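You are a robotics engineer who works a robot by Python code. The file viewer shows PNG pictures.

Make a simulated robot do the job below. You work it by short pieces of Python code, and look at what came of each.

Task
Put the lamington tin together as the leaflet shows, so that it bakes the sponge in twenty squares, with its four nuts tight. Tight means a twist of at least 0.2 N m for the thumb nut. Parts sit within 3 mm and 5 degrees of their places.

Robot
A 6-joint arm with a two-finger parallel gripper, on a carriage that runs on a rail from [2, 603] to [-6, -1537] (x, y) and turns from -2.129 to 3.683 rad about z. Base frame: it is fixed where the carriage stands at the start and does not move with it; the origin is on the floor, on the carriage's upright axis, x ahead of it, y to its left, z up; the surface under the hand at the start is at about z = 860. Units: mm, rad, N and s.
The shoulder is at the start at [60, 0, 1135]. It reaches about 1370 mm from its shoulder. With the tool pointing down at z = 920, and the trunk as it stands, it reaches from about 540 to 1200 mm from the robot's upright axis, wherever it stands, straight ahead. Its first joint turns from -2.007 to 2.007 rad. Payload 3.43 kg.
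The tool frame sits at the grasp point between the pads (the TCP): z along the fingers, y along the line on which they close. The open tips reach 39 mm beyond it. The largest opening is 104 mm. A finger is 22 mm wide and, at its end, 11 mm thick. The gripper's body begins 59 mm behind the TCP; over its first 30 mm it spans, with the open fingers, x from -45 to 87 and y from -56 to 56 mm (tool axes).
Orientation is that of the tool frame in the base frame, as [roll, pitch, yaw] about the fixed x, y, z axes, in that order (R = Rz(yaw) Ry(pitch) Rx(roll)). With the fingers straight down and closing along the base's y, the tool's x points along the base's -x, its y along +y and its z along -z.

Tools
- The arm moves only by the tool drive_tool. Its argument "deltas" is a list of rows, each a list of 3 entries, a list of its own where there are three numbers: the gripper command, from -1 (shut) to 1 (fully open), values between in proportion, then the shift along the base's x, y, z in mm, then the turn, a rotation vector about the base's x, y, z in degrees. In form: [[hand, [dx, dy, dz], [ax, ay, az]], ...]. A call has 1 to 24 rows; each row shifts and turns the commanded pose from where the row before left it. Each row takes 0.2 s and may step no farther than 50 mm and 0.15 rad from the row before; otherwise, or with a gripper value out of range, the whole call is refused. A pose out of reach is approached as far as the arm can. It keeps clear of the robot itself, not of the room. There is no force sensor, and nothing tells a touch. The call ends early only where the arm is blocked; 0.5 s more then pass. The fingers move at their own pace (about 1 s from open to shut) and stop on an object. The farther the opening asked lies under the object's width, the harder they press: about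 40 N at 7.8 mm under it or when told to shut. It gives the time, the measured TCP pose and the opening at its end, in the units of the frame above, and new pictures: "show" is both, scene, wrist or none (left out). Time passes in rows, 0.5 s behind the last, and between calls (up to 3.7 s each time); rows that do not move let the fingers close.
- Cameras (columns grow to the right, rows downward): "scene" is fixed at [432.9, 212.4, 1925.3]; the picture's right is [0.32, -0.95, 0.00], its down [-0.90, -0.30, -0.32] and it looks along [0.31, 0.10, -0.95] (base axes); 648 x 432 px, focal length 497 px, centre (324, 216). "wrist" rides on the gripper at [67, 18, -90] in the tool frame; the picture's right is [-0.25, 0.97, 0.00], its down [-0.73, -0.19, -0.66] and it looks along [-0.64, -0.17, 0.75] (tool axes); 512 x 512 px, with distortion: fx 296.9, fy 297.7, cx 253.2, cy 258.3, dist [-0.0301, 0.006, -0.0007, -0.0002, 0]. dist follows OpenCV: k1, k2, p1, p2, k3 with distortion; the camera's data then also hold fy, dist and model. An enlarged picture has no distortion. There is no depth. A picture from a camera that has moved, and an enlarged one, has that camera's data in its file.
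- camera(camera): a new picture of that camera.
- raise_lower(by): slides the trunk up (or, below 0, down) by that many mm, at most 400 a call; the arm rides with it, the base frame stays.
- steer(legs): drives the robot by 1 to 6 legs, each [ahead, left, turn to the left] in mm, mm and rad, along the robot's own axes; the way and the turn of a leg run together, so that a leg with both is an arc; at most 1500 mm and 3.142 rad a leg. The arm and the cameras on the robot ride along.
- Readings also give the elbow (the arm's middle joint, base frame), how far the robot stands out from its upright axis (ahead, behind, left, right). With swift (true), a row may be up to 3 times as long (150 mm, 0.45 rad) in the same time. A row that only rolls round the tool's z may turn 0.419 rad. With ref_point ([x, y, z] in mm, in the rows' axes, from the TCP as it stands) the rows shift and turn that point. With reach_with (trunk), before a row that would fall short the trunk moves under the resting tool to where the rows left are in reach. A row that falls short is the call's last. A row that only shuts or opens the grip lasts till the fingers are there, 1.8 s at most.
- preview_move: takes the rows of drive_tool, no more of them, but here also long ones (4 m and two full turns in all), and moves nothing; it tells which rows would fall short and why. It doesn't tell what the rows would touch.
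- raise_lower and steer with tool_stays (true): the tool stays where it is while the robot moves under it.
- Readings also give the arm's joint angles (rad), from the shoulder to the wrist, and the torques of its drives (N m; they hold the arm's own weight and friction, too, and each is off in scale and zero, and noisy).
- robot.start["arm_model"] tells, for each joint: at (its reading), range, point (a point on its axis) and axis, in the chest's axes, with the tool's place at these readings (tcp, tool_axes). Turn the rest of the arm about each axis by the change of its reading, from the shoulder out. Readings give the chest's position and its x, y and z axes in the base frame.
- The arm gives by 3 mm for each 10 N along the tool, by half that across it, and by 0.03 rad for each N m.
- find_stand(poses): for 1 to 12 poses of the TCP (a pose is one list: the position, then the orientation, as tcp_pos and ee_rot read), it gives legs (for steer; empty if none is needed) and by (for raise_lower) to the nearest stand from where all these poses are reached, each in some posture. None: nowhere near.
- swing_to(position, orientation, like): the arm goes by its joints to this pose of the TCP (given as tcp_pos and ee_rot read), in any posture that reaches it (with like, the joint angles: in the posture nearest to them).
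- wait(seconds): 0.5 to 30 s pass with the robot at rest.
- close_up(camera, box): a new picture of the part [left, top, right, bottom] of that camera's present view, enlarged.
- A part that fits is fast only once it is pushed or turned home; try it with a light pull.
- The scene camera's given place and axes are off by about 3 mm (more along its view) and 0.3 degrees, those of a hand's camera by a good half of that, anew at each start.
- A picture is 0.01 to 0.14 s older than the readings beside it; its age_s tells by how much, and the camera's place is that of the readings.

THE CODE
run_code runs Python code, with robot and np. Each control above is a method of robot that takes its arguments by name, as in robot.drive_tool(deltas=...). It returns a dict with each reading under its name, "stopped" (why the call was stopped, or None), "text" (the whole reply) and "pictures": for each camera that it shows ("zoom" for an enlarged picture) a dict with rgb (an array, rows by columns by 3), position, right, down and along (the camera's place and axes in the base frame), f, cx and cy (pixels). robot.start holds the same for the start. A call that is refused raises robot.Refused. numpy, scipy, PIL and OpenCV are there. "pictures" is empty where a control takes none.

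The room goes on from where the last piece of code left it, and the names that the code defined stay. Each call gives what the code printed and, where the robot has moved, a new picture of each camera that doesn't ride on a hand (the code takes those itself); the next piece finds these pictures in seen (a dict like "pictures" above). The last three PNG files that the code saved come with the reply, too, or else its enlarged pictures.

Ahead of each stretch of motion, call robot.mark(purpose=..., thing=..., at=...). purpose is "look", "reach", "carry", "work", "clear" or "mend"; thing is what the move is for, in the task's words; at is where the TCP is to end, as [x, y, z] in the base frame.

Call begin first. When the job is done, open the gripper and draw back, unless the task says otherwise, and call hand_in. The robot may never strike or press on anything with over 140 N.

Request:
begin()

```text
The code runs in /workdir/runs/start0.
t: 0.0
tcp_pos: [808.6, -64.8, 1116.1]
ee_rot: [3.141, -0.002, -3.141]
finger_gap: 104.1
joint angles: [0.086, 0.618, 0.0, 1.878, 0.0, 0.646, -0.086]
joint torques: [-0.81, -44.28, 1.17, -11.93, 0.26, 0.41, -0.06]
elbow: [496.6, -36.8, 1668.7]
trunk travel left (down, up): [-750.0, 240.0]
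robot x, y, heading: [-3.2, 0.9, -0.002]
stands out: [871.0, 279.0, 833.0, 1768.0]
chest position: [0.3, 0.5, 1135.5]
chest axes: [[1.0, 0.0, 0.0], [0.0, 1.0, 0.0], [0.0, 0.0, 1.0]]
at 0 s; pictures: scene
```

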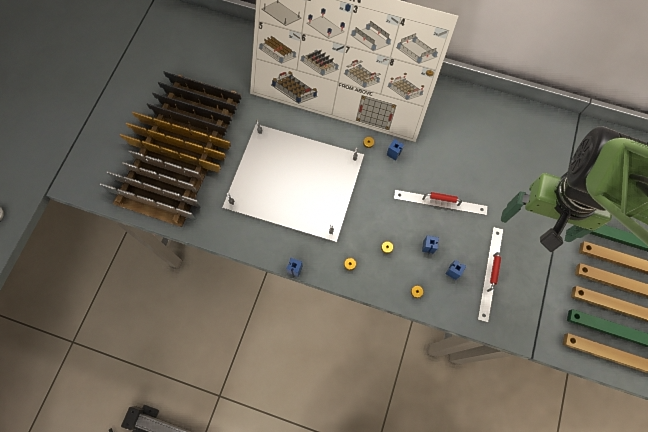

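```python
import json
from PIL import Image
print({k:(v if k!='pictures' else list(v.keys())) for k,v in robot.start.items()})
def save(p,name):
    Image.fromarray(np.asarray(p['rgb']).astype(np.uint8)).save(name)
r=robot.close_up(camera='scene',box=[245,0,465,147])
print(r['text'])
z=r['pictures']['zoom']; print({k:v for k,v in z.items() if k!='rgb'}, z['rgb'].shape)
save(z,'leaf.png')
r=robot.camera(camera='wrist'); save(r['pictures']['wrist'],'w.png')
print({k:v for k,v in r['pictures']['wrist'].items() if k!='rgb'})
```

```text
{'stopped': None, 'text': 't: 0.0\ntcp_pos: [808.6, -64.8, 1116.1]\nee_rot: [3.141, -0.002, -3.141]\nfinger_gap: 104.1\njoint angles: [0.086, 0.618, 0.0, 1.878, 0.0, 0.646, -0.086]\njoint torques: [-0.81, -44.28, 1.17, -11.93, 0.26, 0.41, -0.06]\nelbow: [496.6, -36.8, 1668.7]\ntrunk travel left (down, up): [-750.0, 240.0]\nrobot x, y, heading: [-3.2, 0.9, -0.002]\nstands out: [871.0, 279.0, 833.0, 1768.0]\nchest position: [0.3, 0.5, 1135.5]\nchest axes: [[1.0, 0.0, 0.0], [0.0, 1.0, 0.0], [0.0, 0.0, 1.0]]', 't': 0.0, 'tcp_pos': [808.6, -64.8, 1116.1], 'ee_rot': [3.141, -0.002, -3.141], 'finger_gap': 104.1, 'joint angles': [0.086, 0.618, 0.0, 1.878, 0.0, 0.646, -0.086], 'joint torques': [-0.81, -44.28, 1.17, -11.93, 0.26, 0.41, -0.06], 'elbow': [496.6, -36.8, 1668.7], 'trunk travel left (down, up)': [-750.0, 240.0], 'robot x, y, heading': [-3.2, 0.9, -0.002], 'stands out': [871.0, 279.0, 833.0, 1768.0], 'chest position': [0.3, 0.5, 1135.5], 'chest axes': [[1.0, 0.0, 0.0], [0.0, 1.0, 0.0], [0.0, 0.0, 1.0]], 'pictures': ['scene', 'wrist'], 'arm_model': {'at': [0.0857, 0.61785, 0.0, 1.87867, 0.0, 0.64507, -0.0857], 'range': [[-1.95477, 1.95477], [-0.31416, 2.70526], [0.0, 0.0], [0.03491, 2.56563], [-2.86234, 2.86234], [-2.00713, 2.00713], [-3.00197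, 3.00197]], 'point': [[60.0, 0.0, -100.0], [60.0, 0.0, 0.0], [179.5, -10.3, 168.7], [495.9, -37.5, 535.6], [621.0, -48.2, 445.9], [808.4, -64.3, 195.9], [808.4, -64.3, 125.9]], 'axis': [[0.0, 0.0, -1.0], [0.0856, 0.9963, 0.0], [0.0, 0.0, 0.0], [0.0856, 0.9963, 0.0], [0.599, -0.0515, -0.7991], [0.0856, 0.9963, 0.0], [0.0, 0.0, -1.0]], 'slides': [False, False, False, False, False, False, False], 'tcp': [808.4, -64.3, -18.6], 'tool_axes': [[-1.0, 0.0, 0.0], [0.0, 1.0, 0.0], [0.0, 0.0, -1.0]]}}
2.94 times; it has an f, cx and cy of its own
{'position': array([ 432.9,  212.4, 1925.3]), 'right': array([ 0.3167, -0.9485,  0.    ]), 'down': array([-0.8981, -0.2998, -0.3219]), 'along': array([ 0.3053,  0.1019, -0.9468]), 'f': 1459.6, 'cx': 232.9, 'cy': 634.8, 'age_s': 0.05} (432, 648, 3)
{'position': array([ 741.6,  -45.5, 1206.1]), 'right': array([2.528e-01, 9.675e-01, 3.000e-04]), 'down': array([ 0.7305, -0.191 ,  0.6557]), 'along': array([ 0.6345, -0.1655, -0.7551]), 'f': 296.9, 'cx': 253.2, 'cy': 258.3, 'fy': 297.7, 'dist': array([-0.0301,  0.006 , -0.0007, -0.0002,  0.    ]), 'model': 'radial', 'age_s': 0.037}
at 0 s; pictures: leaf.png, w.png
```

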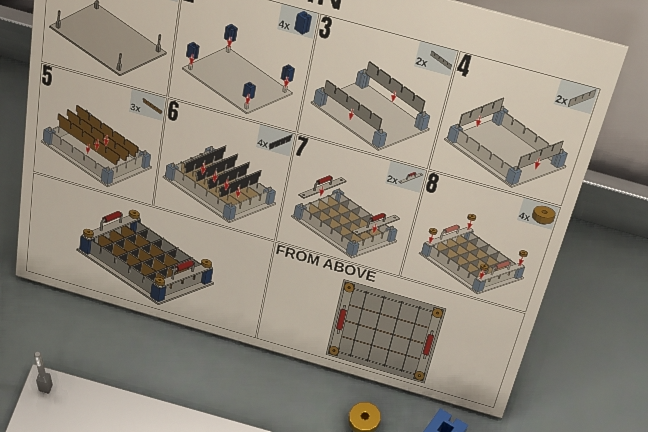

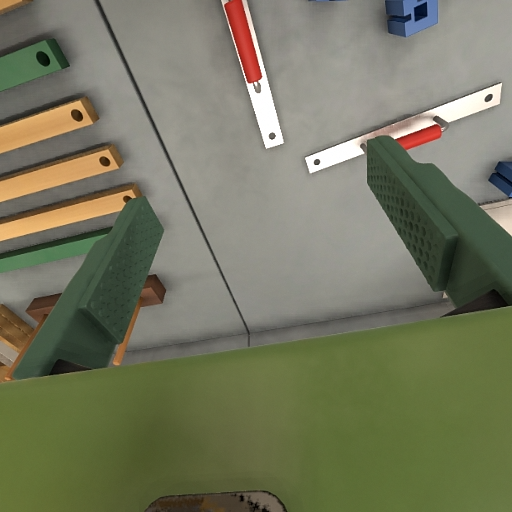

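```python
def zoom(box,name,cam='scene'):
    r=robot.close_up(camera=cam,box=box); z=r['pictures']['zoom']; 
    if name: save(z,name)
    return z
zoom([250,0,358,72],'a.png');zoom([348,0,456,72],'b.png');zoom([250,50,358,122],'c.png')
```

```text
at 0 s; pictures: a.png, b.png, c.png
```

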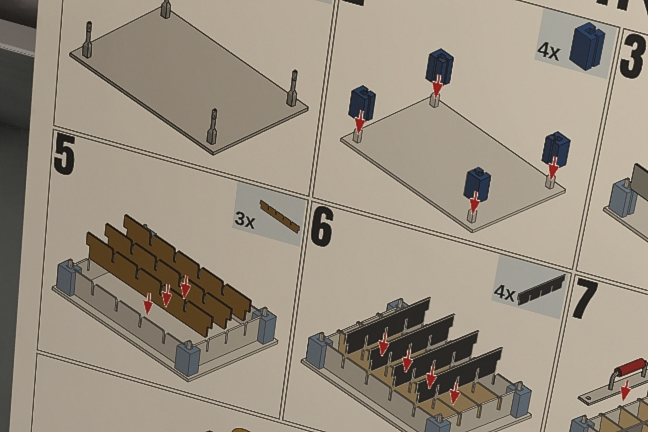

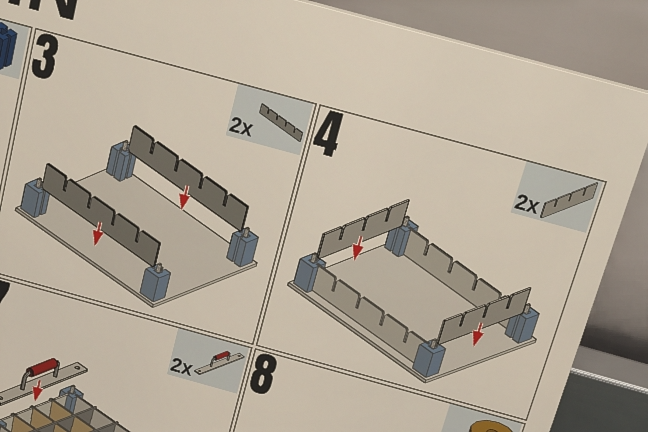

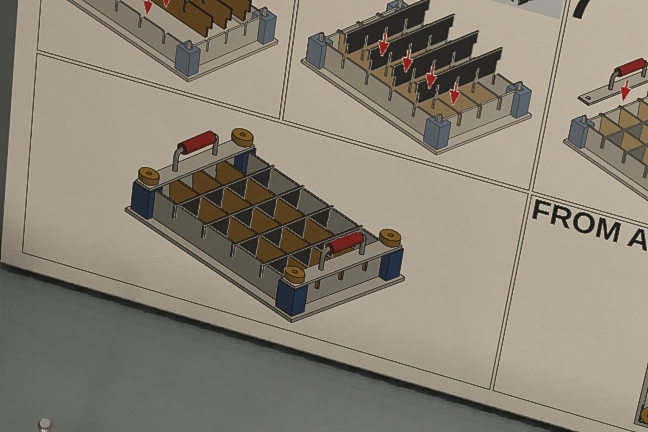

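```python
zoom([335,55,443,127],'a.png');zoom([90,60,260,235],'b.png');zoom([210,112,410,250],'c.png')
```

```text
at 0 s; pictures: a.png, b.png, c.png
```

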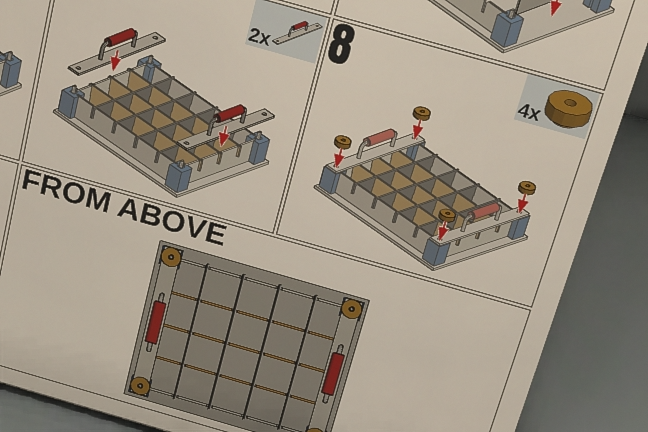

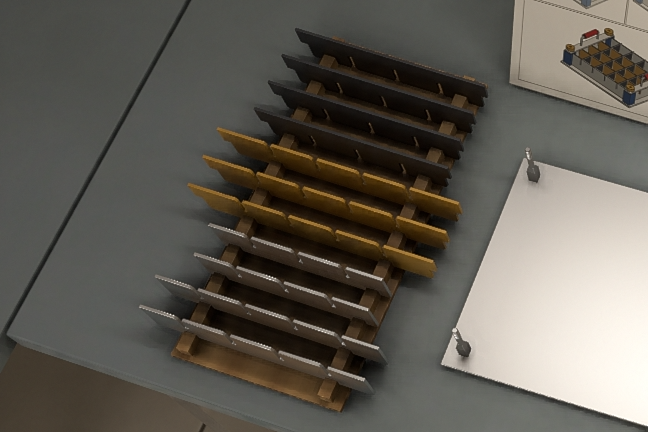

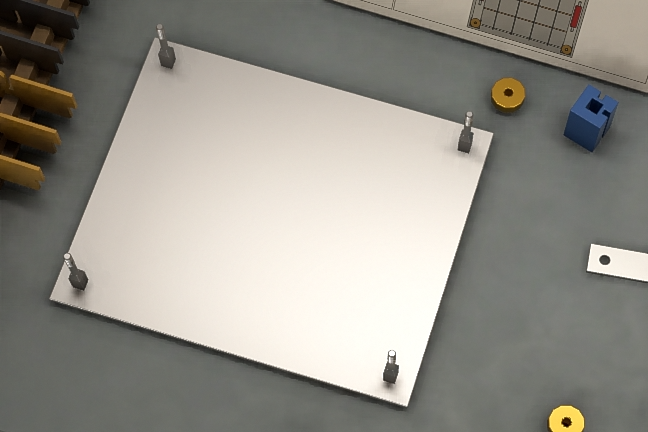

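```python
import cv2
def ray(p,u,v):
    if 'dist' in p and p.get('dist') is not None and np.any(p['dist']):
        K=np.array([[p['f'],0,p['cx']],[0,p.get('fy',p['f']),p['cy']],[0,0,1]])
        x,y=cv2.undistortPoints(np.array([[[u,v]]],float),K,np.array(p['dist']))[0,0]
    else:
        x=(u-p['cx'])/p['f']; y=(v-p['cy'])/p.get('fy',p['f'])
    d=np.array(p['along'])+x*np.array(p['right'])+y*np.array(p['down'])
    return np.array(p['position'],float),d/np.linalg.norm(d)
def hit(p,u,v,z):
    o,d=ray(p,u,v); return o+d*(z-o[2])/d[2]
def proj(p,P):
    P=np.atleast_2d(np.array(P,float))-np.array(p['position'])
    c=np.stack([P@p['right'],P@p['down'],P@p['along']],1)
    x=c[:,0]/c[:,2]; y=c[:,1]/c[:,2]
    if p.get('dist') is not None:
        k1,k2,p1,p2,k3=p['dist']; r2=x*x+y*y; s=1+k1*r2+k2*r2**2+k3*r2**3
        x,y=x*s+2*p1*x*y+p2*(r2+2*x*x), y*s+p1*(r2+2*y*y)+2*p2*x*y
    return np.stack([p['cx']+p['f']*x,p['cy']+p.get('fy',p['f'])*y],1)
S0=robot.start['pictures']['scene']
Z={}
Z['a']=zoom([365,225,473,297],'a.png');Z['b']=zoom([335,110,443,182],'b.png');Z['c']=zoom([275,215,383,287],'c.png')
for n,(u,v) in dict(b1=(295,268),b2=(396,150),b3=(431,245),b4=(456,270),n1=(369,142),n2=(387,247),n3=(350,264),n4=(417,291),h1=(441,202),h2=(491,274),p1=(259,123),p2=(364,153),p3=(337,241),p4=(223,207)).items():
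    print(n,hit(S0,u,v,865).round(0))
```

```text
b1 [641. 349. 865.]
b2 [985. 217. 865.]
b3 [785.  81. 865.]
b4 [748.  15. 865.]
n1 [985. 284. 865.]
n2 [750. 172. 865.]
n3 [688. 238. 865.]
n4 [677.  84. 865.]
h1 [891.  85. 865.]
h2 [763. -59. 865.]
p1 [950. 550. 865.]
p2 [953. 287. 865.]
p3 [728. 281. 865.]
p4 [723. 551. 865.]
at 0 s; pictures: a.png, b.png, c.png
```

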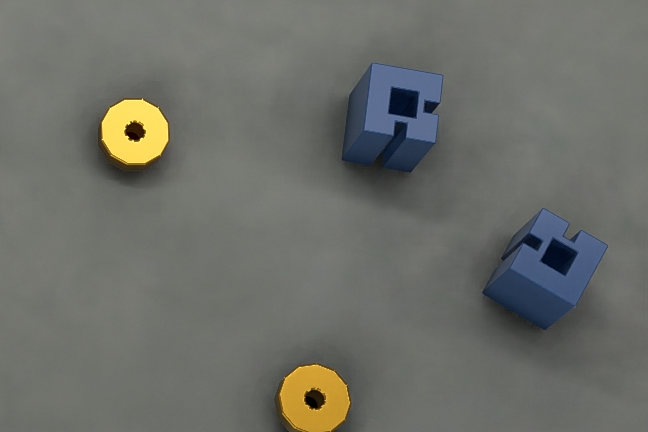

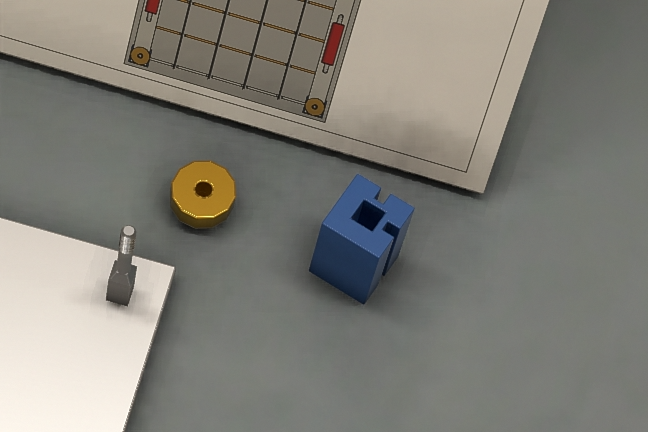

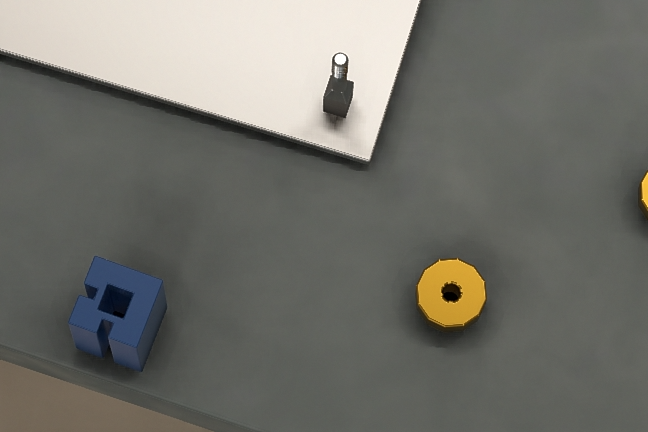

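```python
import time,pickle
t0=time.time()
def mosaic(u0,v0,nu,nv,n=1):
    M=np.zeros((432*nv,648*nu,3),np.float32)
    for j in range(nv):
        for i in range(nu):
            acc=0
            for k in range(n):
                z=zoom([u0+108*i,v0+72*j,u0+108*(i+1),v0+72*(j+1)],None); acc=acc+z['rgb'].astype(np.float32)
            M[432*j:432*(j+1),648*i:648*(i+1)]=acc/n
            if i==0 and j==0: c={k:v for k,v in z.items() if k!='rgb'}
    c['rgb']=M.round().astype(np.uint8); return c
M0=mosaic(90,48,4,4,2)
print({k:v for k,v in M0.items() if k!='rgb'},time.time()-t0)
pickle.dump(M0,open('M0.pkl','wb'))
def crop(p,box,s=1,name='a.png',pts=None,grid=0,gain=1,gamma=1):
    l,t,r,b=[int(x) for x in box]
    im=np.asarray(p['rgb'])[t:b,l:r].astype(np.float32)
    im=np.clip(255*(im*gain/255)**gamma,0,255).astype(np.uint8)
    im=cv2.resize(im,None,fx=s,fy=s,interpolation=cv2.INTER_CUBIC)
    im=np.ascontiguousarray(im)
    if grid:
        for u in range((l//grid+1)*grid,r,grid):
            x=int((u-l+.5)*s); cv2.line(im,(x,0),(x,8),(0,255,0),1); cv2.putText(im,str(u),(x-14,20),0,.38,(0,255,0),1)
        for v in range((t//grid+1)*grid,b,grid):
            y=int((v-t+.5)*s); cv2.line(im,(0,y),(8,y),(0,255,0),1); cv2.putText(im,str(v),(10,y+4),0,.38,(0,255,0),1)
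    if pts is not None:
        for u,v in pts: cv2.circle(im,(int(round(((u-l+.5)*s-.5)*16)),int(round(((v-t+.5)*s-.5)*16))),24,(255,0,0),-1,cv2.LINE_AA,4)
    if name: Image.fromarray(im).save(name)
    return im
crop(M0,[0,80,1000,620],1.3,'a.png',grid=50,gamma=.7);crop(M0,[0,560,1000,1120],1.3,'b.png',grid=50,gamma=.7);crop(M0,[1750,780,2592,1700],1.2,'c.png',grid=50);
```

```text
{'position': array([ 432.9,  212.4, 1925.3]), 'right': array([ 0.3167, -0.9485,  0.    ]), 'down': array([-0.8981, -0.2998, -0.3219]), 'along': array([ 0.3053,  0.1019, -0.9468]), 'f': 2980.1, 'cx': 1404.0, 'cy': 1008.0, 'age_s': 0.05} 13.526933908462524
at 0 s; pictures: a.png, b.png, c.png
```

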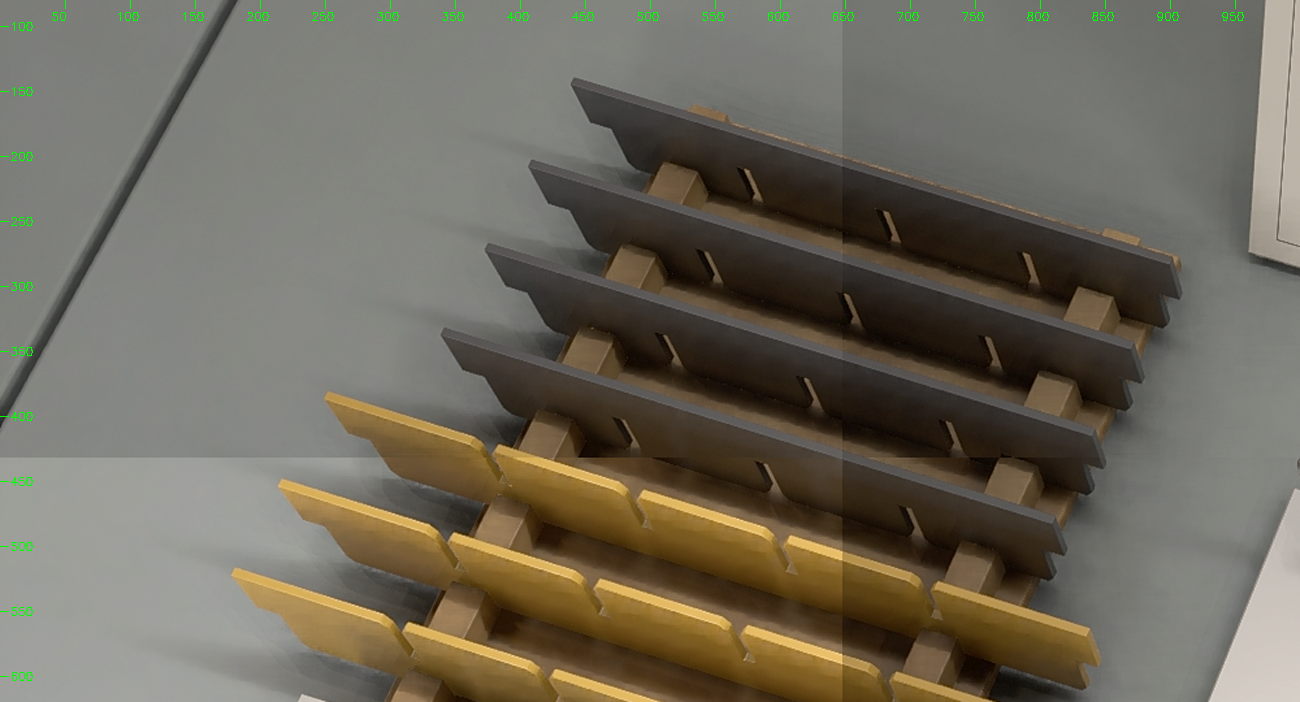

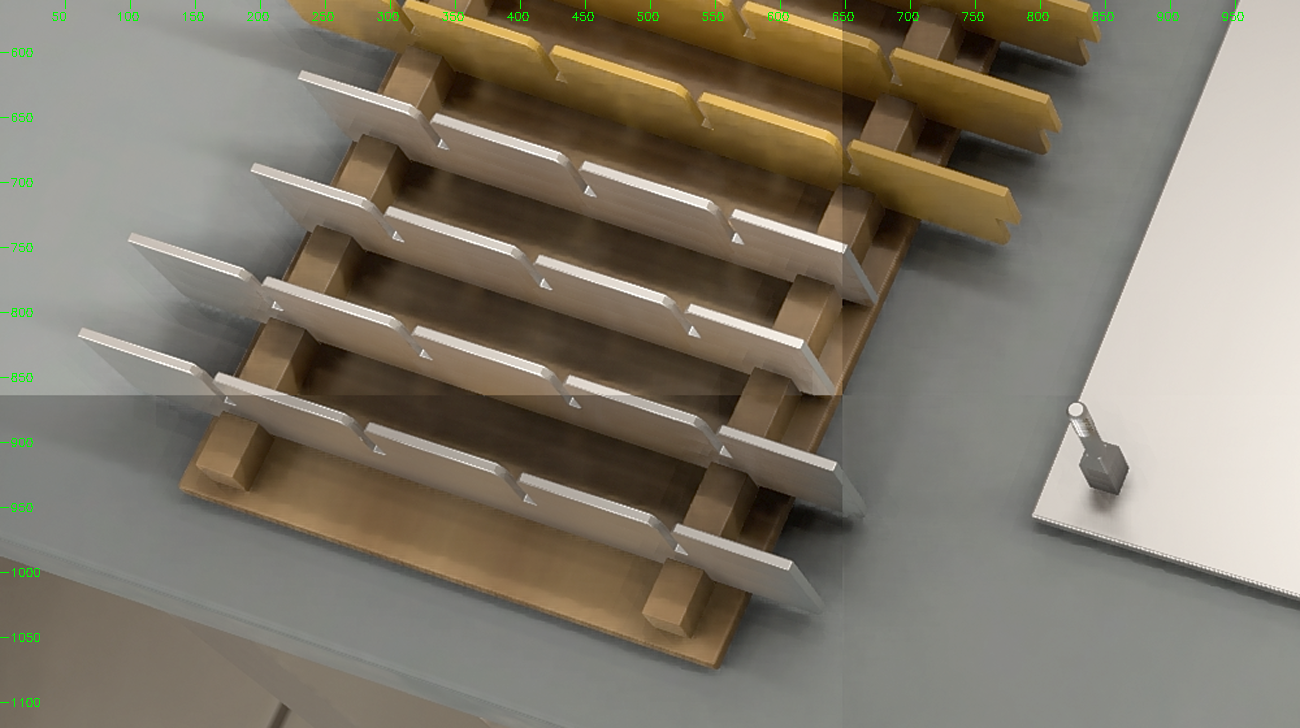

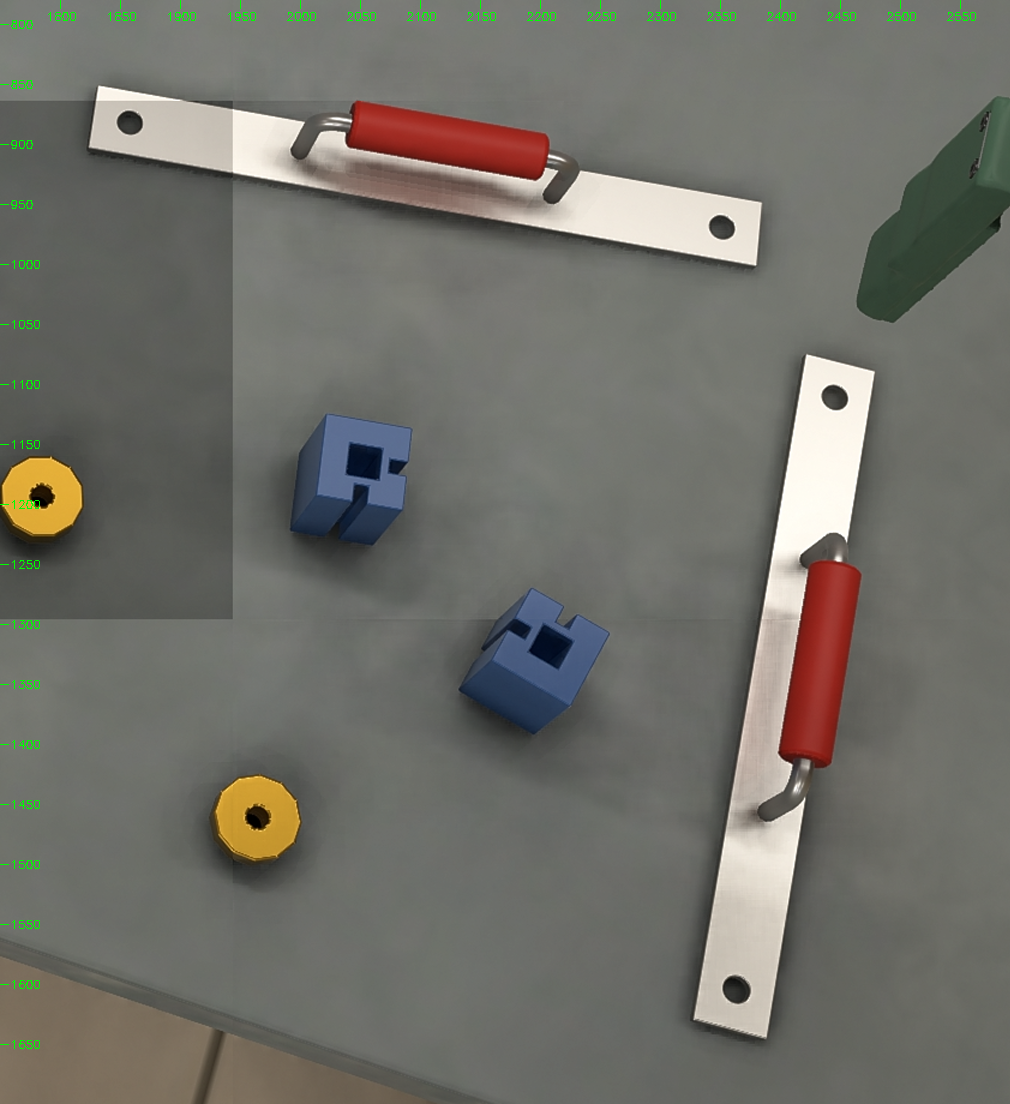

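```python
def tile(ims,name,ncol=None):
    ncol=ncol or len(ims)
    h=max(i.shape[0] for i in ims); w=max(i.shape[1] for i in ims)
    nr=(len(ims)+ncol-1)//ncol
    T=np.zeros((nr*(h+4),ncol*(w+4),3),np.uint8)
    for k,i in enumerate(ims):
        T[(k//ncol)*(h+4):(k//ncol)*(h+4)+i.shape[0],(k%ncol)*(w+4):(k%ncol)*(w+4)+i.shape[1]]=i
    Image.fromarray(T).save(name)
def m(u,v): return ((u-90)*6,(v-48)*6)
def around(p,c,h,s,**k): return crop(p,[c[0]-h,c[1]-h,c[0]+h,c[1]+h],s,None,**k)
tile([around(M0,m(*c),70,4,grid=20,gamma=.7) for c in [(260,128),(357,155),(231,201),(332,232)]],'a.png',2)
tile([around(M0,m(*c),70,4,grid=20,gamma=.6) for c in [(295,268),(396,150),(431,245),(456,270)]],'b.png',2)
tile([around(M0,m(*c),70,4,grid=20,gamma=.7) for c in [(369,142),(387,247),(350,264),(417,291)]],'c.png',2)
```

```text
at 0 s; pictures: a.png, b.png, c.png
```

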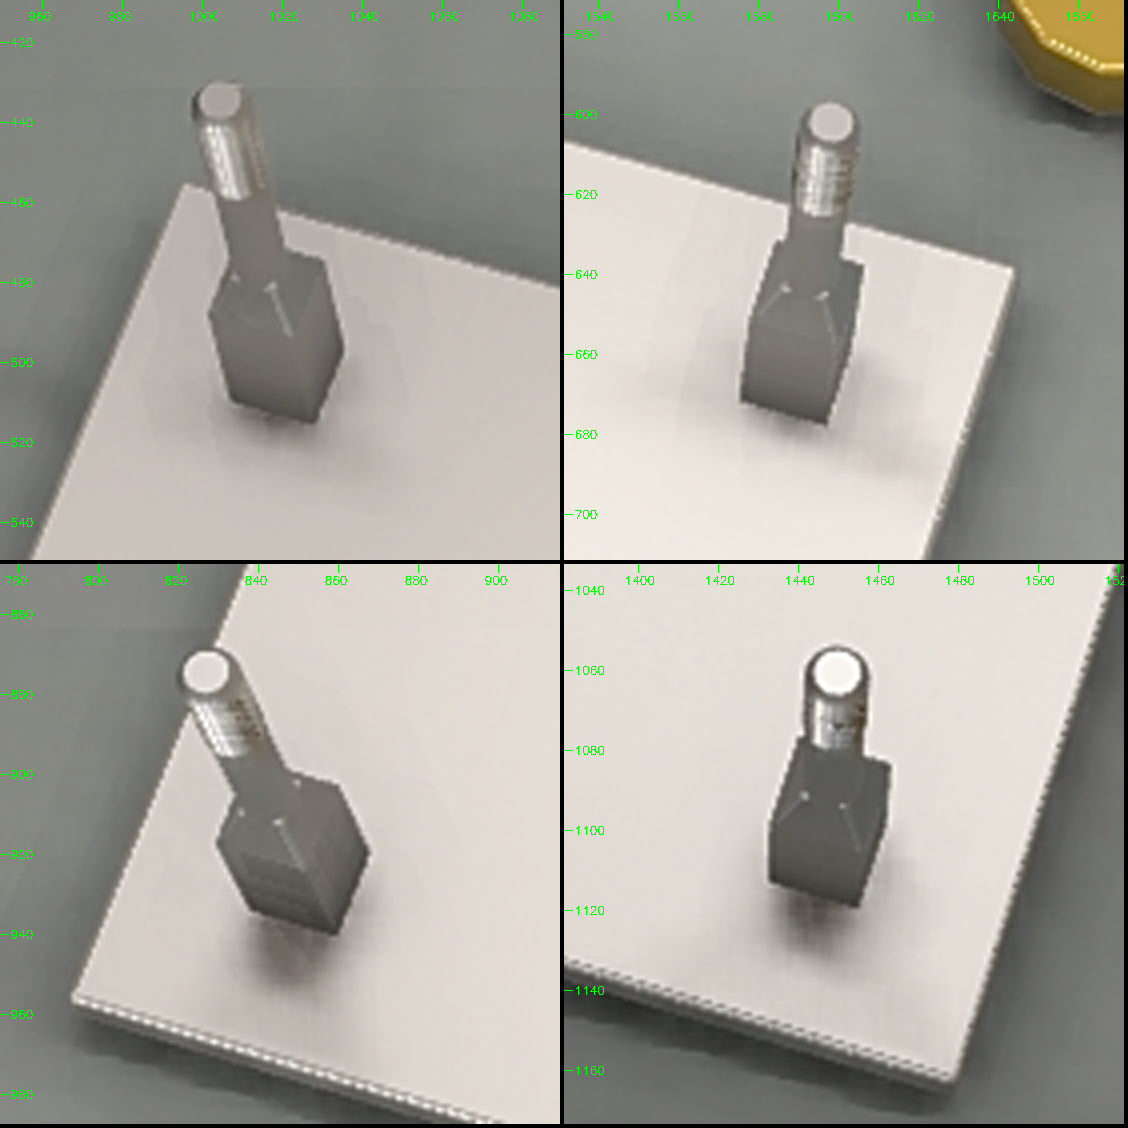

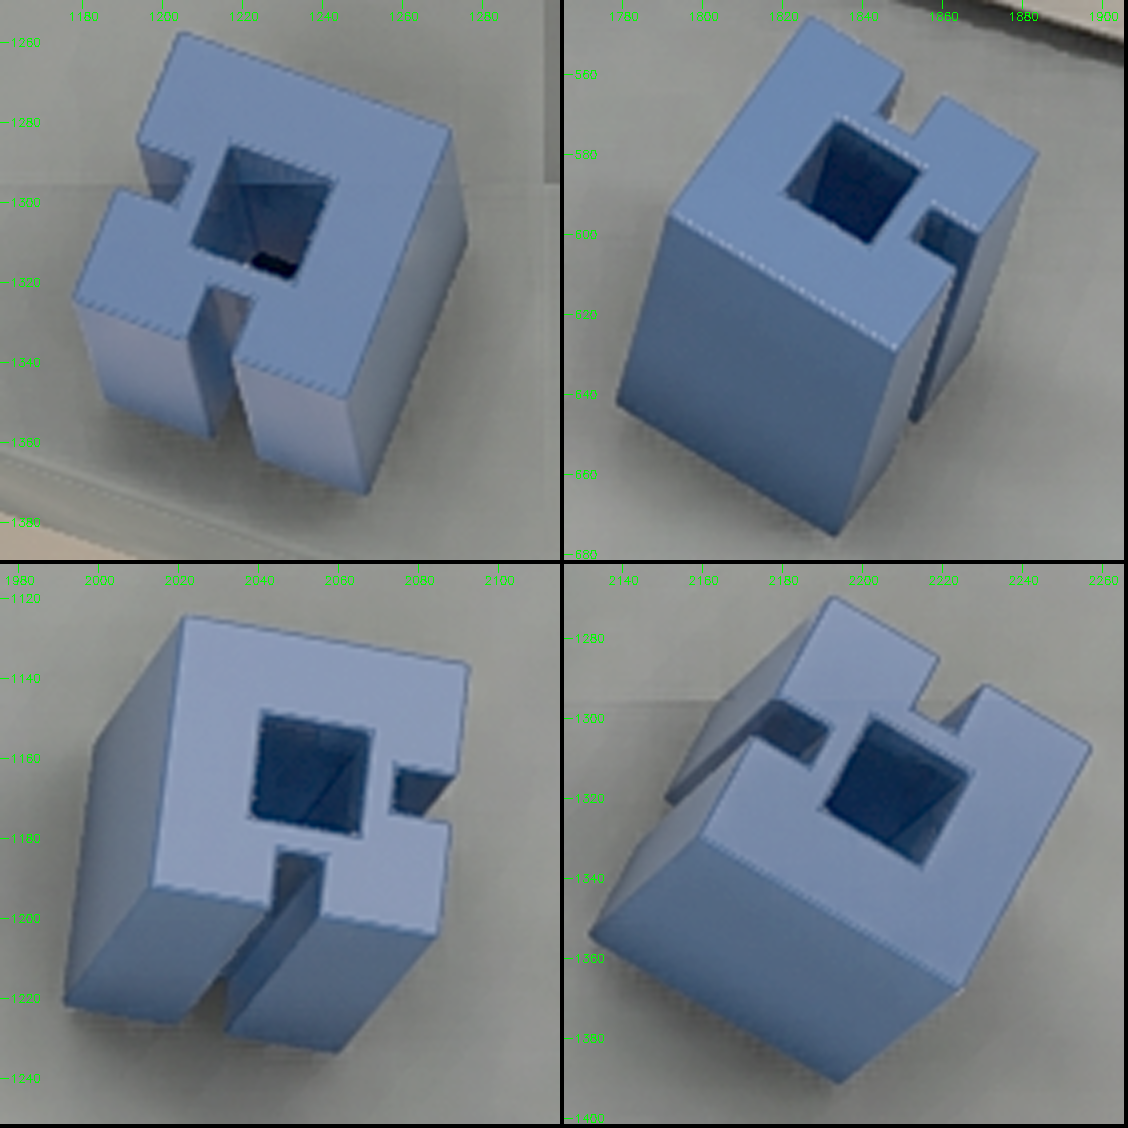

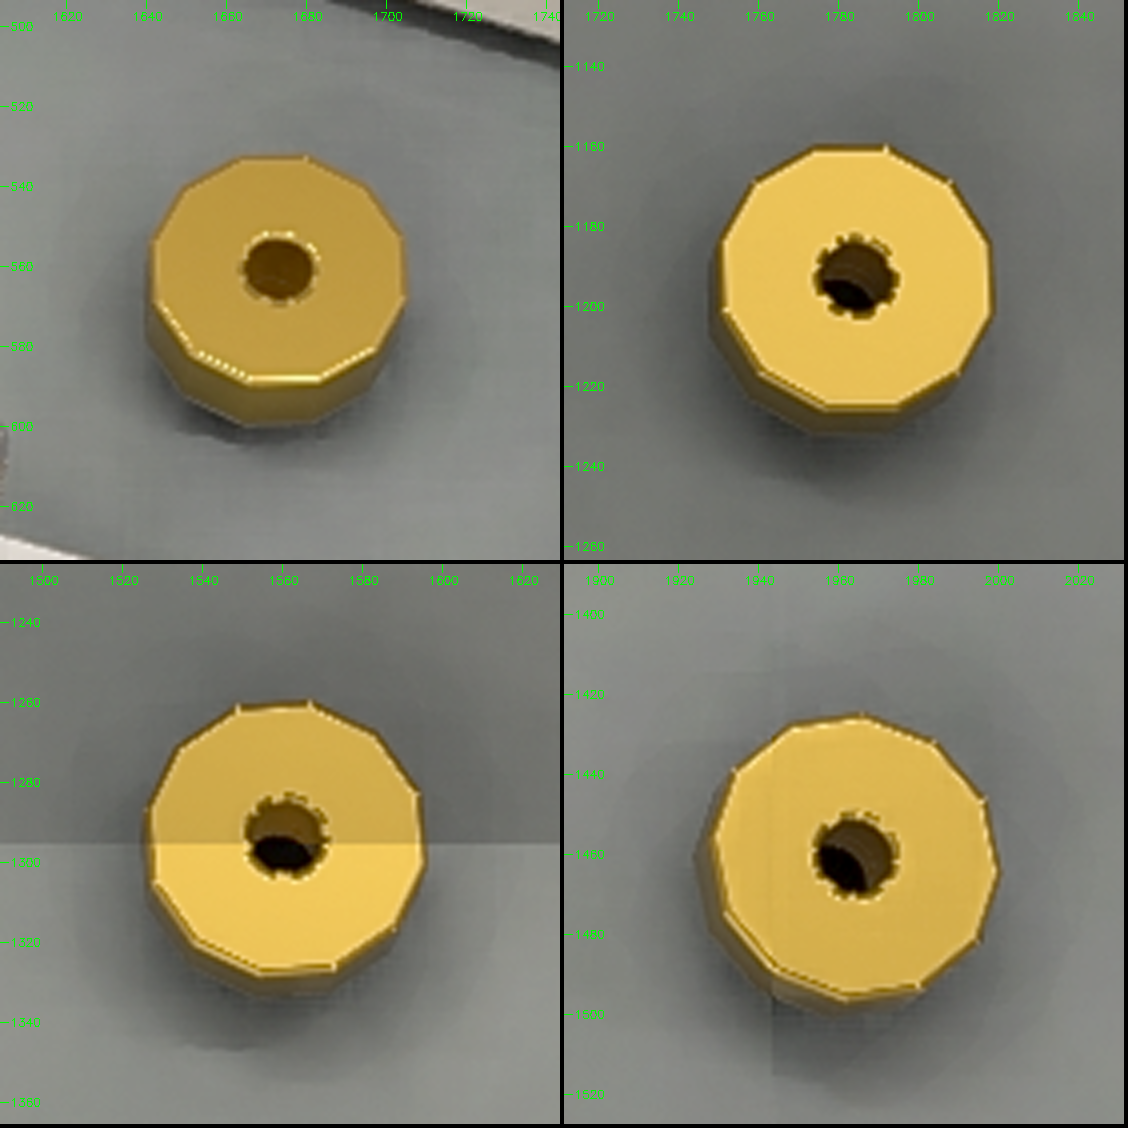

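```python
from scipy.optimize import least_squares
np.set_printoptions(precision=2,suppress=True,linewidth=150)
def height(p,bot,top,z0):
    B=hit(p,*bot,z0)
    r=least_squares(lambda h: proj(p,B+[0,0,h[0]])[0]-np.array(top),[30])
    return B,r.x[0],r.fun
for b,t in [((1991.5,1221.5),(2013.5,1191.5)),((2060,1233.5),(2084.5,1204)),((1778.5,642.5),(1791.5,595)),((1833.5,675.5),(1848,628.5)),((2131.5,1353.5),(2159.5,1329.5)),((2194,1391.5),(2224.5,1368))]:
    print(height(M0,b,t,860))
for q in [(2021.5,1124.5),(2092.5,1136.5),(2084.5,1204),(2013.5,1191.5)]: print(hit(M0,*q,900))
print('plate')
for q in [(996,455.5),(1643.5,638.5),(1479,1162),(793.5,956)]: print(hit(M0,*q,864))
print('studs')
for b,t in [((1021.5,504),(1004.3,434.5)),((1589.3,665.5),(1598,602)),((852.7,926.5),(827,874.3)),((1447.3,1106),(1449.7,1060.3))]: print(height(M0,b,t,864))
print('bars')
for q in [(1857.5,882),(2351,969),(2445,1111),(2363.5,1604.5)]: print(hit(M0,*q,863))
W0=robot.start['pictures']['wrist']
for q in [(317,162),(489,98),(272,136)]: print(hit(W0,*q,863))
a=zoom([250,100,350,200],'a.png','wrist'); b=zoom([420,50,512,142],'b.png','wrist'); c=zoom([370,0,456,86],'c.png','wrist')
print({k:v for k,v in a.items() if k!='rgb'},a['rgb'].shape)
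```

```text
(array([766.15,  95.35, 860.  ]), np.float64(41.961750253841636), array([0.09, 0.07]))
(array([769.72,  70.26, 860.  ]), np.float64(41.812060869531095), array([0.1 , 0.08]))
(array([967.41, 235.27, 860.  ]), np.float64(41.34650313236541), array([0.03, 0.01]))
(array([960.53, 210.82, 860.  ]), np.float64(41.582346857183715), array([0.57, 0.18]))
(array([734.36,  34.43, 860.  ]), np.float64(41.17546473035245), array([-0.8 , -0.87]))
(array([727.93,   9.61, 860.  ]), np.float64(41.830771038586185), array([-0.35, -0.44]))
[791.79  98.74 900.  ]
[795.5   73.48 900.  ]
[770.32  70.03 900.  ]
[766.78  95.14 900.  ]
plate
[945.47 556.16 864.  ]
[950.28 285.94 864.  ]
[726.87 281.29 864.  ]
[721.68 552.31 864.  ]
studs
(array([928.3 , 538.68, 864.  ]), np.float64(55.066131904872826), array([-0.16,  0.04]))
(array([932.41, 302.66, 864.  ]), np.float64(55.17707734952168), array([0.11, 0.02]))
(array([739.83, 535.5 , 864.  ]), np.float64(54.332743225997035), array([-0.4,  0.2]))
(array([743.7 , 299.15, 864.  ]), np.float64(55.82466115519921), array([-0.13, -0.01]))
bars
[878.53 178.52 863.  ]
[903.64  -8.03 863.  ]
[859.72 -53.52 863.  ]
[671.89 -64.4  863.  ]
[901.77  -8.18 863.  ]
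[876.27 177.84 863.  ]
[858.43 -53.91 863.  ]
{'position': array([ 741.6,  -45.5, 1206.1]), 'right': array([0.25, 0.97, 0.  ]), 'down': array([ 0.73, -0.19,  0.66]), 'along': array([ 0.63, -0.17, -0.76]), 'f': 1500.6, 'cx': 16.7, 'cy': 806.0, 'age_s': 0.037} (512, 512, 3)
at 0 s; pictures: a.png, b.png, c.png
```

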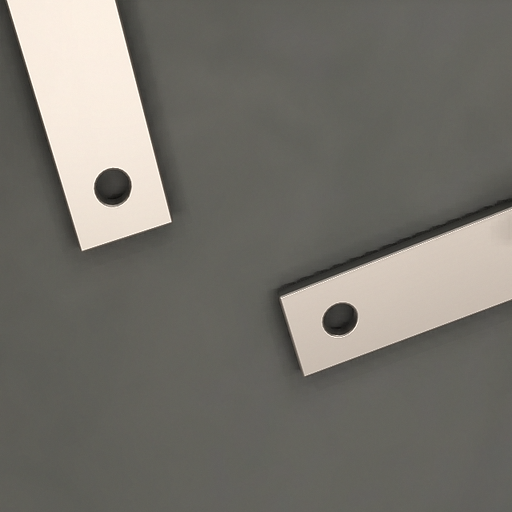

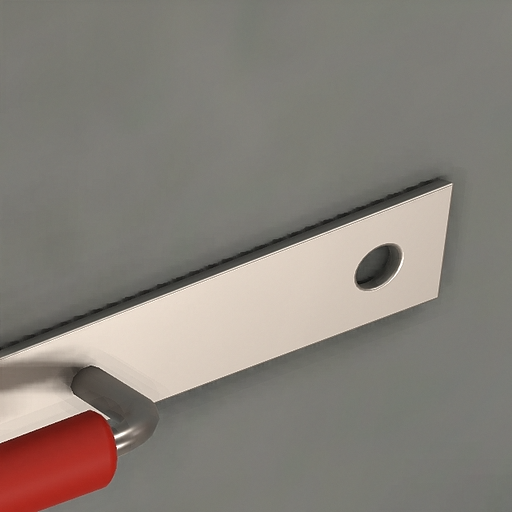

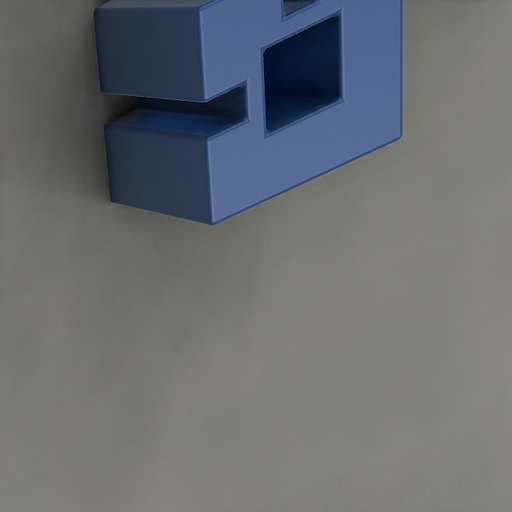

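```python
G=mosaic(490,120,1,2,1)
G2=zoom([490,115,648,260],'a.png')
L=zoom([400,0,470,150],'b.png')
BL=hit(M0,960,273,860); print('leaf BL',BL)
BR=hit(S0,417,141,860); print('leaf BR',BR)
e=(BL-BR)/np.linalg.norm(BL-BR); print(e,np.linalg.norm(BL-BR))
o,d=ray(S0,459,15); t=((BR-o)@e)/(d@e); TR=o+d*t; print('leaf TR',TR, np.degrees(np.arctan2(np.linalg.norm((TR-BR)[:2]),(TR-BR)[2])))
# strips: height from end edges
print(height(M0,(671,791),(647,753),866))
print(height(M0,(631,1031),(607,997),866))
print('rack',hit(M0,139,935,866),hit(M0,552,1071,866),hit(M0,908,280,866))
tops=dict(L1=[(61,817),(607,997)],L2=[(99,744),(642,921)],S1=[(193,690),(615,826)],S2=[(230,619),(648,753)],G1=[(178,522),(772,710)],G2=[(214,454),(805,638)],G3=[(250,387),(836,569)],K1=[(339,337),(807,479)],K2=[(373,271),(837,413)],K3=[(406,208),(867,348)],K4=[(439,145),(897,283)])
for k,(a,b) in tops.items():
    A=hit(M0,*a,906);B=hit(M0,*b,906); print(k,A,B,(A+B)/2,np.linalg.norm(A-B).round(1),np.degrees(np.arctan2(-(A-B)[0],(A-B)[1])).round(2))
```

```text
leaf BL [1021.94  601.91  860.  ]
leaf BR [1026.17  176.32  860.  ]
[-0.01  1.    0.  ] 425.6193514732656
leaf TR [1185.98  177.9  1110.64] 32.52322678953923
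(array([768.81, 621.99, 866.  ]), np.float64(37.02844243435873), array([ 1.07, -0.63]))
(array([674.18, 598.07, 866.  ]), np.float64(37.95302876956924), array([-1.56,  1.22]))
rack [650.49 789.9  866.  ] [650.37 619.78 866.  ] [1008.8   618.72  866.  ]
L1 [675.17 816.12 906.  ] [674.27 596.87 906.  ] [674.72 706.5  906.  ] 219.3 -0.24
L2 [706.16 816.03 906.  ] [705.33 596.44 906.  ] [705.74 706.23 906.  ] 219.6 -0.22
S1 [737.24 792.54 906.  ] [736.66 620.64 906.  ] [736.95 706.59 906.  ] 171.9 -0.19
S2 [768.36 792.24 906.  ] [767.55 620.64 906.  ] [767.96 706.44 906.  ] 171.6 -0.27
G1 [799.31 829.02 906.  ] [798.38 583.55 906.  ] [798.84 706.28 906.  ] 245.5 -0.22
G2 [830.29 828.82 906.  ] [829.85 583.07 906.  ] [830.07 705.94 906.  ] 245.7 -0.1
G3 [861.39 828.42 906.  ] [860.44 582.83 906.  ] [860.91 705.62 906.  ] 245.6 -0.22
K1 [892.63 805.07 906.  ] [892.65 607.82 906.  ] [892.64 706.44 906.  ] 197.2 0.01
K2 [924.03 805.02 906.  ] [923.02 607.66 906.  ] [923.53 706.34 906.  ] 197.4 -0.29
K3 [954.56 804.78 906.  ] [953.47 607.32 906.  ] [954.02 706.05 906.  ] 197.5 -0.32
K4 [985.58 804.52 906.  ] [984.41 606.98 906.  ] [985.   705.75 906.  ] 197.5 -0.34
at 0 s; pictures: a.png, b.png
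```

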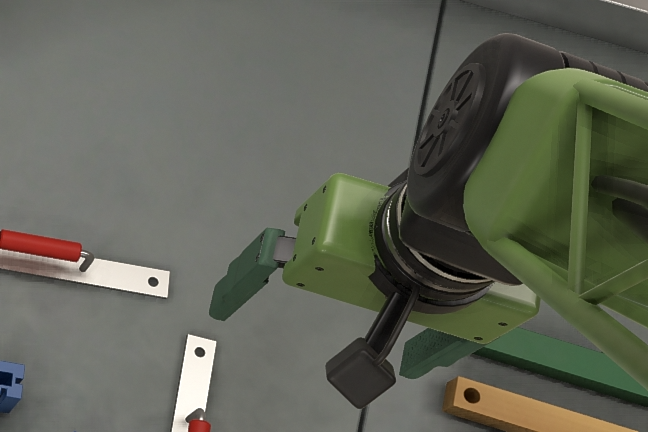

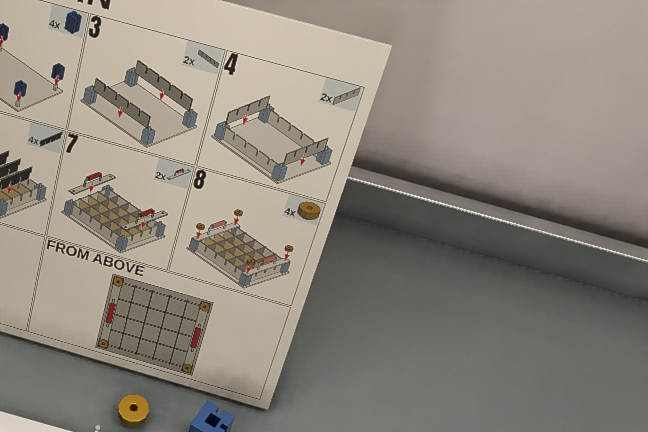

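```python
lib=r'''
import numpy as np, cv2
from scipy.optimize import least_squares
from scipy.ndimage import map_coordinates, gaussian_filter1d
from scipy.spatial.transform import Rotation as Rot
from matplotlib.path import Path
'''
try:
    exec(lib)
except Exception as e: print(e)
from scipy.ndimage import map_coordinates, gaussian_filter1d
from scipy.spatial.transform import Rotation as Rot
def T(p=(0,0,0),R=None,yaw=None,rv=None):
    M=np.eye(4); M[:3,3]=p
    if R is not None: M[:3,:3]=R
    if rv is not None: M[:3,:3]=Rot.from_rotvec(np.radians(rv)).as_matrix()
    if yaw is not None: M[:3,:3]=M[:3,:3]@Rot.from_euler('z',yaw,degrees=True).as_matrix()
    return M
def ap(M,P): return np.asarray(P,float)@M[:3,:3].T+M[:3,3]
inv=np.linalg.inv
def camT(p):
    R=np.stack([p['right'],p['down'],p['along']],1); U,_,V=np.linalg.svd(R); return T(p['position'],U@V)
def withT(p,M):
    q=dict(p); q['position']=M[:3,3]; q['right'],q['down'],q['along']=M[:3,0],M[:3,1],M[:3,2]; return q
def inpoly(P,poly):
    x,y=P[...,0],P[...,1]; c=np.zeros(x.shape,bool)
    for (x1,y1),(x2,y2) in zip(poly,np.roll(poly,-1,0)):
        if y1!=y2: c^=((y1>y)!=(y2>y))&(x<(x2-x1)*(y-y1)/(y2-y1)+x1)
    return c
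class Prism:
    def __init__(s,loops,z0,z1,M,vert=True,bottom=True,top=True,use=True):
        s.loops=[np.array(l,float) for l in loops]; s.z0,s.z1,s.M=z0,z1,M; s.vert,s.bottom,s.top,s.use=vert,bottom,top,use
    def segs(s):
        o=[]
        if not s.use: return np.zeros((0,2,3))
        for l in s.loops:
            for a,b in zip(l,np.roll(l,-1,0)):
                if s.top: o.append([[*a,s.z1],[*b,s.z1]])
                if s.bottom: o.append([[*a,s.z0],[*b,s.z0]])
                if s.vert and len(l)!=24: o.append([[*a,s.z0],[*a,s.z1]])
        return ap(s.M,np.array(o))
    def blocks(s,P,O):
        Mi=inv(s.M); p=ap(Mi,P); o=ap(Mi,O); d=o-p; L=np.linalg.norm(d,axis=1,keepdims=True); d=d/L; p=p+d*.25
        lo=np.r_[s.loops[0].min(0),s.z0]; hi=np.r_[s.loops[0].max(0),s.z1]
        with np.errstate(all='ignore'):
            t1=(lo-p)/d; t2=(hi-p)/d
        ta=np.maximum(np.minimum(t1,t2).max(1),0); tb=np.minimum(np.maximum(t1,t2).min(1),L[:,0])
        ok=tb>ta+1e-3; out=np.zeros(len(P),bool)
        if ok.any():
            t=ta[ok,None]+(tb-ta)[ok,None]*np.linspace(.01,.99,25)
            Q=p[ok,None]+d[ok,None]*t[...,None]; c=np.zeros(Q.shape[:2],bool)
            for l in s.loops: c^=inpoly(Q,l)
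            out[ok]=c.any(1)
        return out
class Lines:
    def __init__(s,S): s.S=np.array(S,float)
    def segs(s): return s.S
    def blocks(s,P,O): return np.zeros(len(P),bool)
def rect(a,b,c=(0,0)): return np.array([[-a,-b],[a,-b],[a,b],[-a,b]])/2+c
def ngon(r,n=24,c=(0,0),ph=0): t=np.radians(ph)+np.arange(n)*2*np.pi/n; return np.stack([np.cos(t),np.sin(t)],1)*r+c
def pj(p,P): return proj(p,P)-(0.5 if p.get('dist') is None else 0.5)
def samples(objs,cam,occ=(),step=5):
    S=np.concatenate([o.segs() for o in objs]); I=[];F=[]
    dep=(S-cam['position'])@cam['along']
    a=pj(cam,S[:,0]); b=pj(cam,S[:,1]); L=np.linalg.norm(a-b,axis=1)
    for i,l in enumerate(L):
        if dep[i].min()<10: continue
        n=int(min(max(1,l//step),150))
        if l<1.5: continue
        I+=[i]*n; F+=list((np.arange(n)+.5)/n)
    I=np.array(I,int);F=np.array(F); P=S[I,0]+(S[I,1]-S[I,0])*F[:,None]
    uv=pj(cam,P); H,W=cam['rgb'].shape[:2]
    ok=(uv[:,0]>4)&(uv[:,0]<W-5)&(uv[:,1]>4)&(uv[:,1]<H-5)
    I,F,P,uv=I[ok],F[ok],P[ok],uv[ok]
    ok=np.ones(len(P),bool)
    for o in list(objs)+list(occ): ok&=~o.blocks(P,np.array(cam['position']))
    if cam.get('mask') is not None: ok&=~cam['mask'][uv[:,1].round().astype(int),uv[:,0].round().astype(int)]
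    I,F,P,uv=I[ok],F[ok],P[ok],uv[ok]
    D=S[I,1]-S[I,0]; D/=np.linalg.norm(D,axis=1,keepdims=True)
    t=pj(cam,P+D*.1)-uv; t/=np.linalg.norm(t,axis=1,keepdims=True)
    return I,F,uv,np.stack([-t[:,1],t[:,0]],1)
def search(cam,uv,n,R,thr=2.5):
    if '_f' not in cam or cam.get('_id')!=id(cam['rgb']):
        cam['_f']=[np.ascontiguousarray(cam['rgb'][...,c]) for c in range(3)]; cam['_id']=id(cam['rgb'])
    s=np.arange(-R-2.5,R+2.51,.5); t=np.stack([n[:,1],-n[:,0]],1)
    Q=uv[:,None,None]+s[None,:,None,None]*n[:,None,None]+np.array([-1.5,0,1.5])[None,None,:,None]*t[:,None,None]
    pr=np.stack([map_coordinates(c,[Q[...,1],Q[...,0]],order=1,mode='nearest',output=np.float32).mean(2) for c in cam['_f']],-1)
    g=np.sqrt((gaussian_filter1d(pr,1.4,axis=1,order=1)**2).mean(-1))*2
    pk=np.zeros_like(g,bool); pk[:,1:-1]=(g[:,1:-1]>=g[:,:-2])&(g[:,1:-1]>g[:,2:]); pk&=(np.abs(s)<=R)
    sc=np.where(pk,g*np.exp(-.5*(s/(R*.8))**2),0); k=sc.argmax(1).clip(1,len(s)-2); i=np.arange(len(k))
    a,b,c=g[i,k-1],g[i,k],g[i,k+1]; off=s[k]+.25*(a-c)/np.minimum(a-2*b+c,-1e-6)
    ok=(sc[i,k]>0)&(b>thr)
    return off,ok,b
def fit(model,x0,free,Rs=(6,3,2),prior=None,step=5,thr=2.5,quiet=False,ret=False):
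    """model(x)-> list of (cam,objs,occ)"""
    x=dict(x0); free=free.split() if isinstance(free,str) else free; prior=prior or {}
    for R in Rs:
        obs=[]
        for cam,objs,occ in model(x):
            I,F,uv,n=samples(objs,cam,occ,step); off,ok,g=search(cam,uv,n,R,thr)
            obs.append((I[ok],F[ok],(uv+n*off[:,None])[ok],n[ok],np.sqrt(np.minimum(g[ok]/10,1))))
        def res(v,pri=True):
            y=dict(x); y.update(zip(free,v)); r=[]
            for (cam,objs,occ),(I,F,q,n,w) in zip(model(y),obs):
                S=np.concatenate([o.segs() for o in objs]); P=S[I,0]+(S[I,1]-S[I,0])*F[:,None]
                r.append(((pj(cam,P)-q)*n).sum(1)*w if len(I) else np.zeros(0))
            r=np.concatenate(r); c=max(R/4,.5); r=np.sign(r)*c*np.sqrt(np.log1p((r/c)**2))
            if pri: r=np.r_[r,[(y[k]-x0[k])/s for k,s in prior.items()]]
            return r
        s=least_squares(res,[x[k] for k in free],method='lm',diff_step=None,max_nfev=30*len(free)); x.update(zip(free,s.x))
    r=res(s.x,False); sd=np.sqrt(np.diag(np.linalg.pinv(s.jac.T@s.jac)))*r.std()*2
    if not quiet: print(' '.join(f'{k}={x[k]:.2f}({e:.2f})' for k,e in zip(free,sd)),'| n',[len(o[0]) for o in obs],'rms %.2f'%r.std())
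    return (x,obs,sd) if ret else x
def show(view,name=None,box=None,size=900,pad=20,gamma=.7,step=6):
    cam,objs,occ=view; I,F,uv,n=samples(objs,cam,occ,step); H,W=cam['rgb'].shape[:2]
    if box is None: box=[max(uv[:,0].min()-pad,0),max(uv[:,1].min()-pad,0),min(uv[:,0].max()+pad,W),min(uv[:,1].max()+pad,H)]
    s=size/max(box[2]-box[0],box[3]-box[1])
    return crop(cam,box,s,name,pts=uv,gamma=gamma)
SH=dict(pw=25.6,ph=42,hw=10,sw=4.5,sd=5)
def post(M,s,bottom=True):
    w,a,d=s['pw']/2,s['sw']/2,s['sd']
    return Prism([[[-w,-w],[w,-w],[w,-a],[w-d,-a],[w-d,a],[w,a],[w,w],[a,w],[a,w-d],[-a,w-d],[-a,w],[-w,w]],rect(s['hw'],s['hw'])],0,s['ph'],M,bottom=bottom)
ZT=860
posts={}
for k,(c,sl) in dict(b1=((1225,1303),(1191,1291)),b2=((1838,586),(1856,562)),b3=((2053,1164),(2088.5,1170)),b4=((2208.5,1318),(2225,1288))).items():
    C=hit(M0,*c,902); D=hit(M0,*sl,902)-C; a=np.degrees(np.arctan2(D[1],D[0]))
    a={'b1':a,'b2':a-90,'b3':a-90,'b4':a}[k]
    mod=lambda x:[(M0,[post(T((x['x'],x['y'],ZT),yaw=x['a']),x)],[])]
    posts[k]=fit(mod,dict(SH,x=C[0],y=C[1],a=a),'x y a pw ph hw sw sd',step=3)
tile([show((M0,[post(T((x['x'],x['y'],ZT),yaw=x['a']),x)],[]),size=450) for x in posts.values()],'a.png',2)
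```

```text
No module named 'matplotlib'
x=639.16(0.06) y=347.32(0.04) a=88.07(0.14) pw=25.62(0.06) ph=42.24(0.32) hw=9.88(0.08) sw=4.38(0.09) sd=5.55(0.10) | n [257] rms 0.31
x=975.97(0.04) y=219.26(0.01) a=-106.04(0.08) pw=25.77(0.03) ph=41.58(0.09) hw=9.77(0.06) sw=4.23(0.07) sd=5.52(0.07) | n [259] rms 0.20
x=779.92(0.09) y=84.47(0.04) a=-171.66(0.15) pw=25.24(0.05) ph=42.88(0.27) hw=10.05(0.08) sw=4.44(0.08) sd=5.38(0.09) | n [269] rms 0.31
x=743.16(0.06) y=18.73(0.05) a=-13.72(0.14) pw=25.71(0.05) ph=42.28(0.23) hw=10.00(0.09) sw=4.57(0.12) sd=5.77(0.10) | n [273] rms 0.32
at 0 s; pictures: a.png
```

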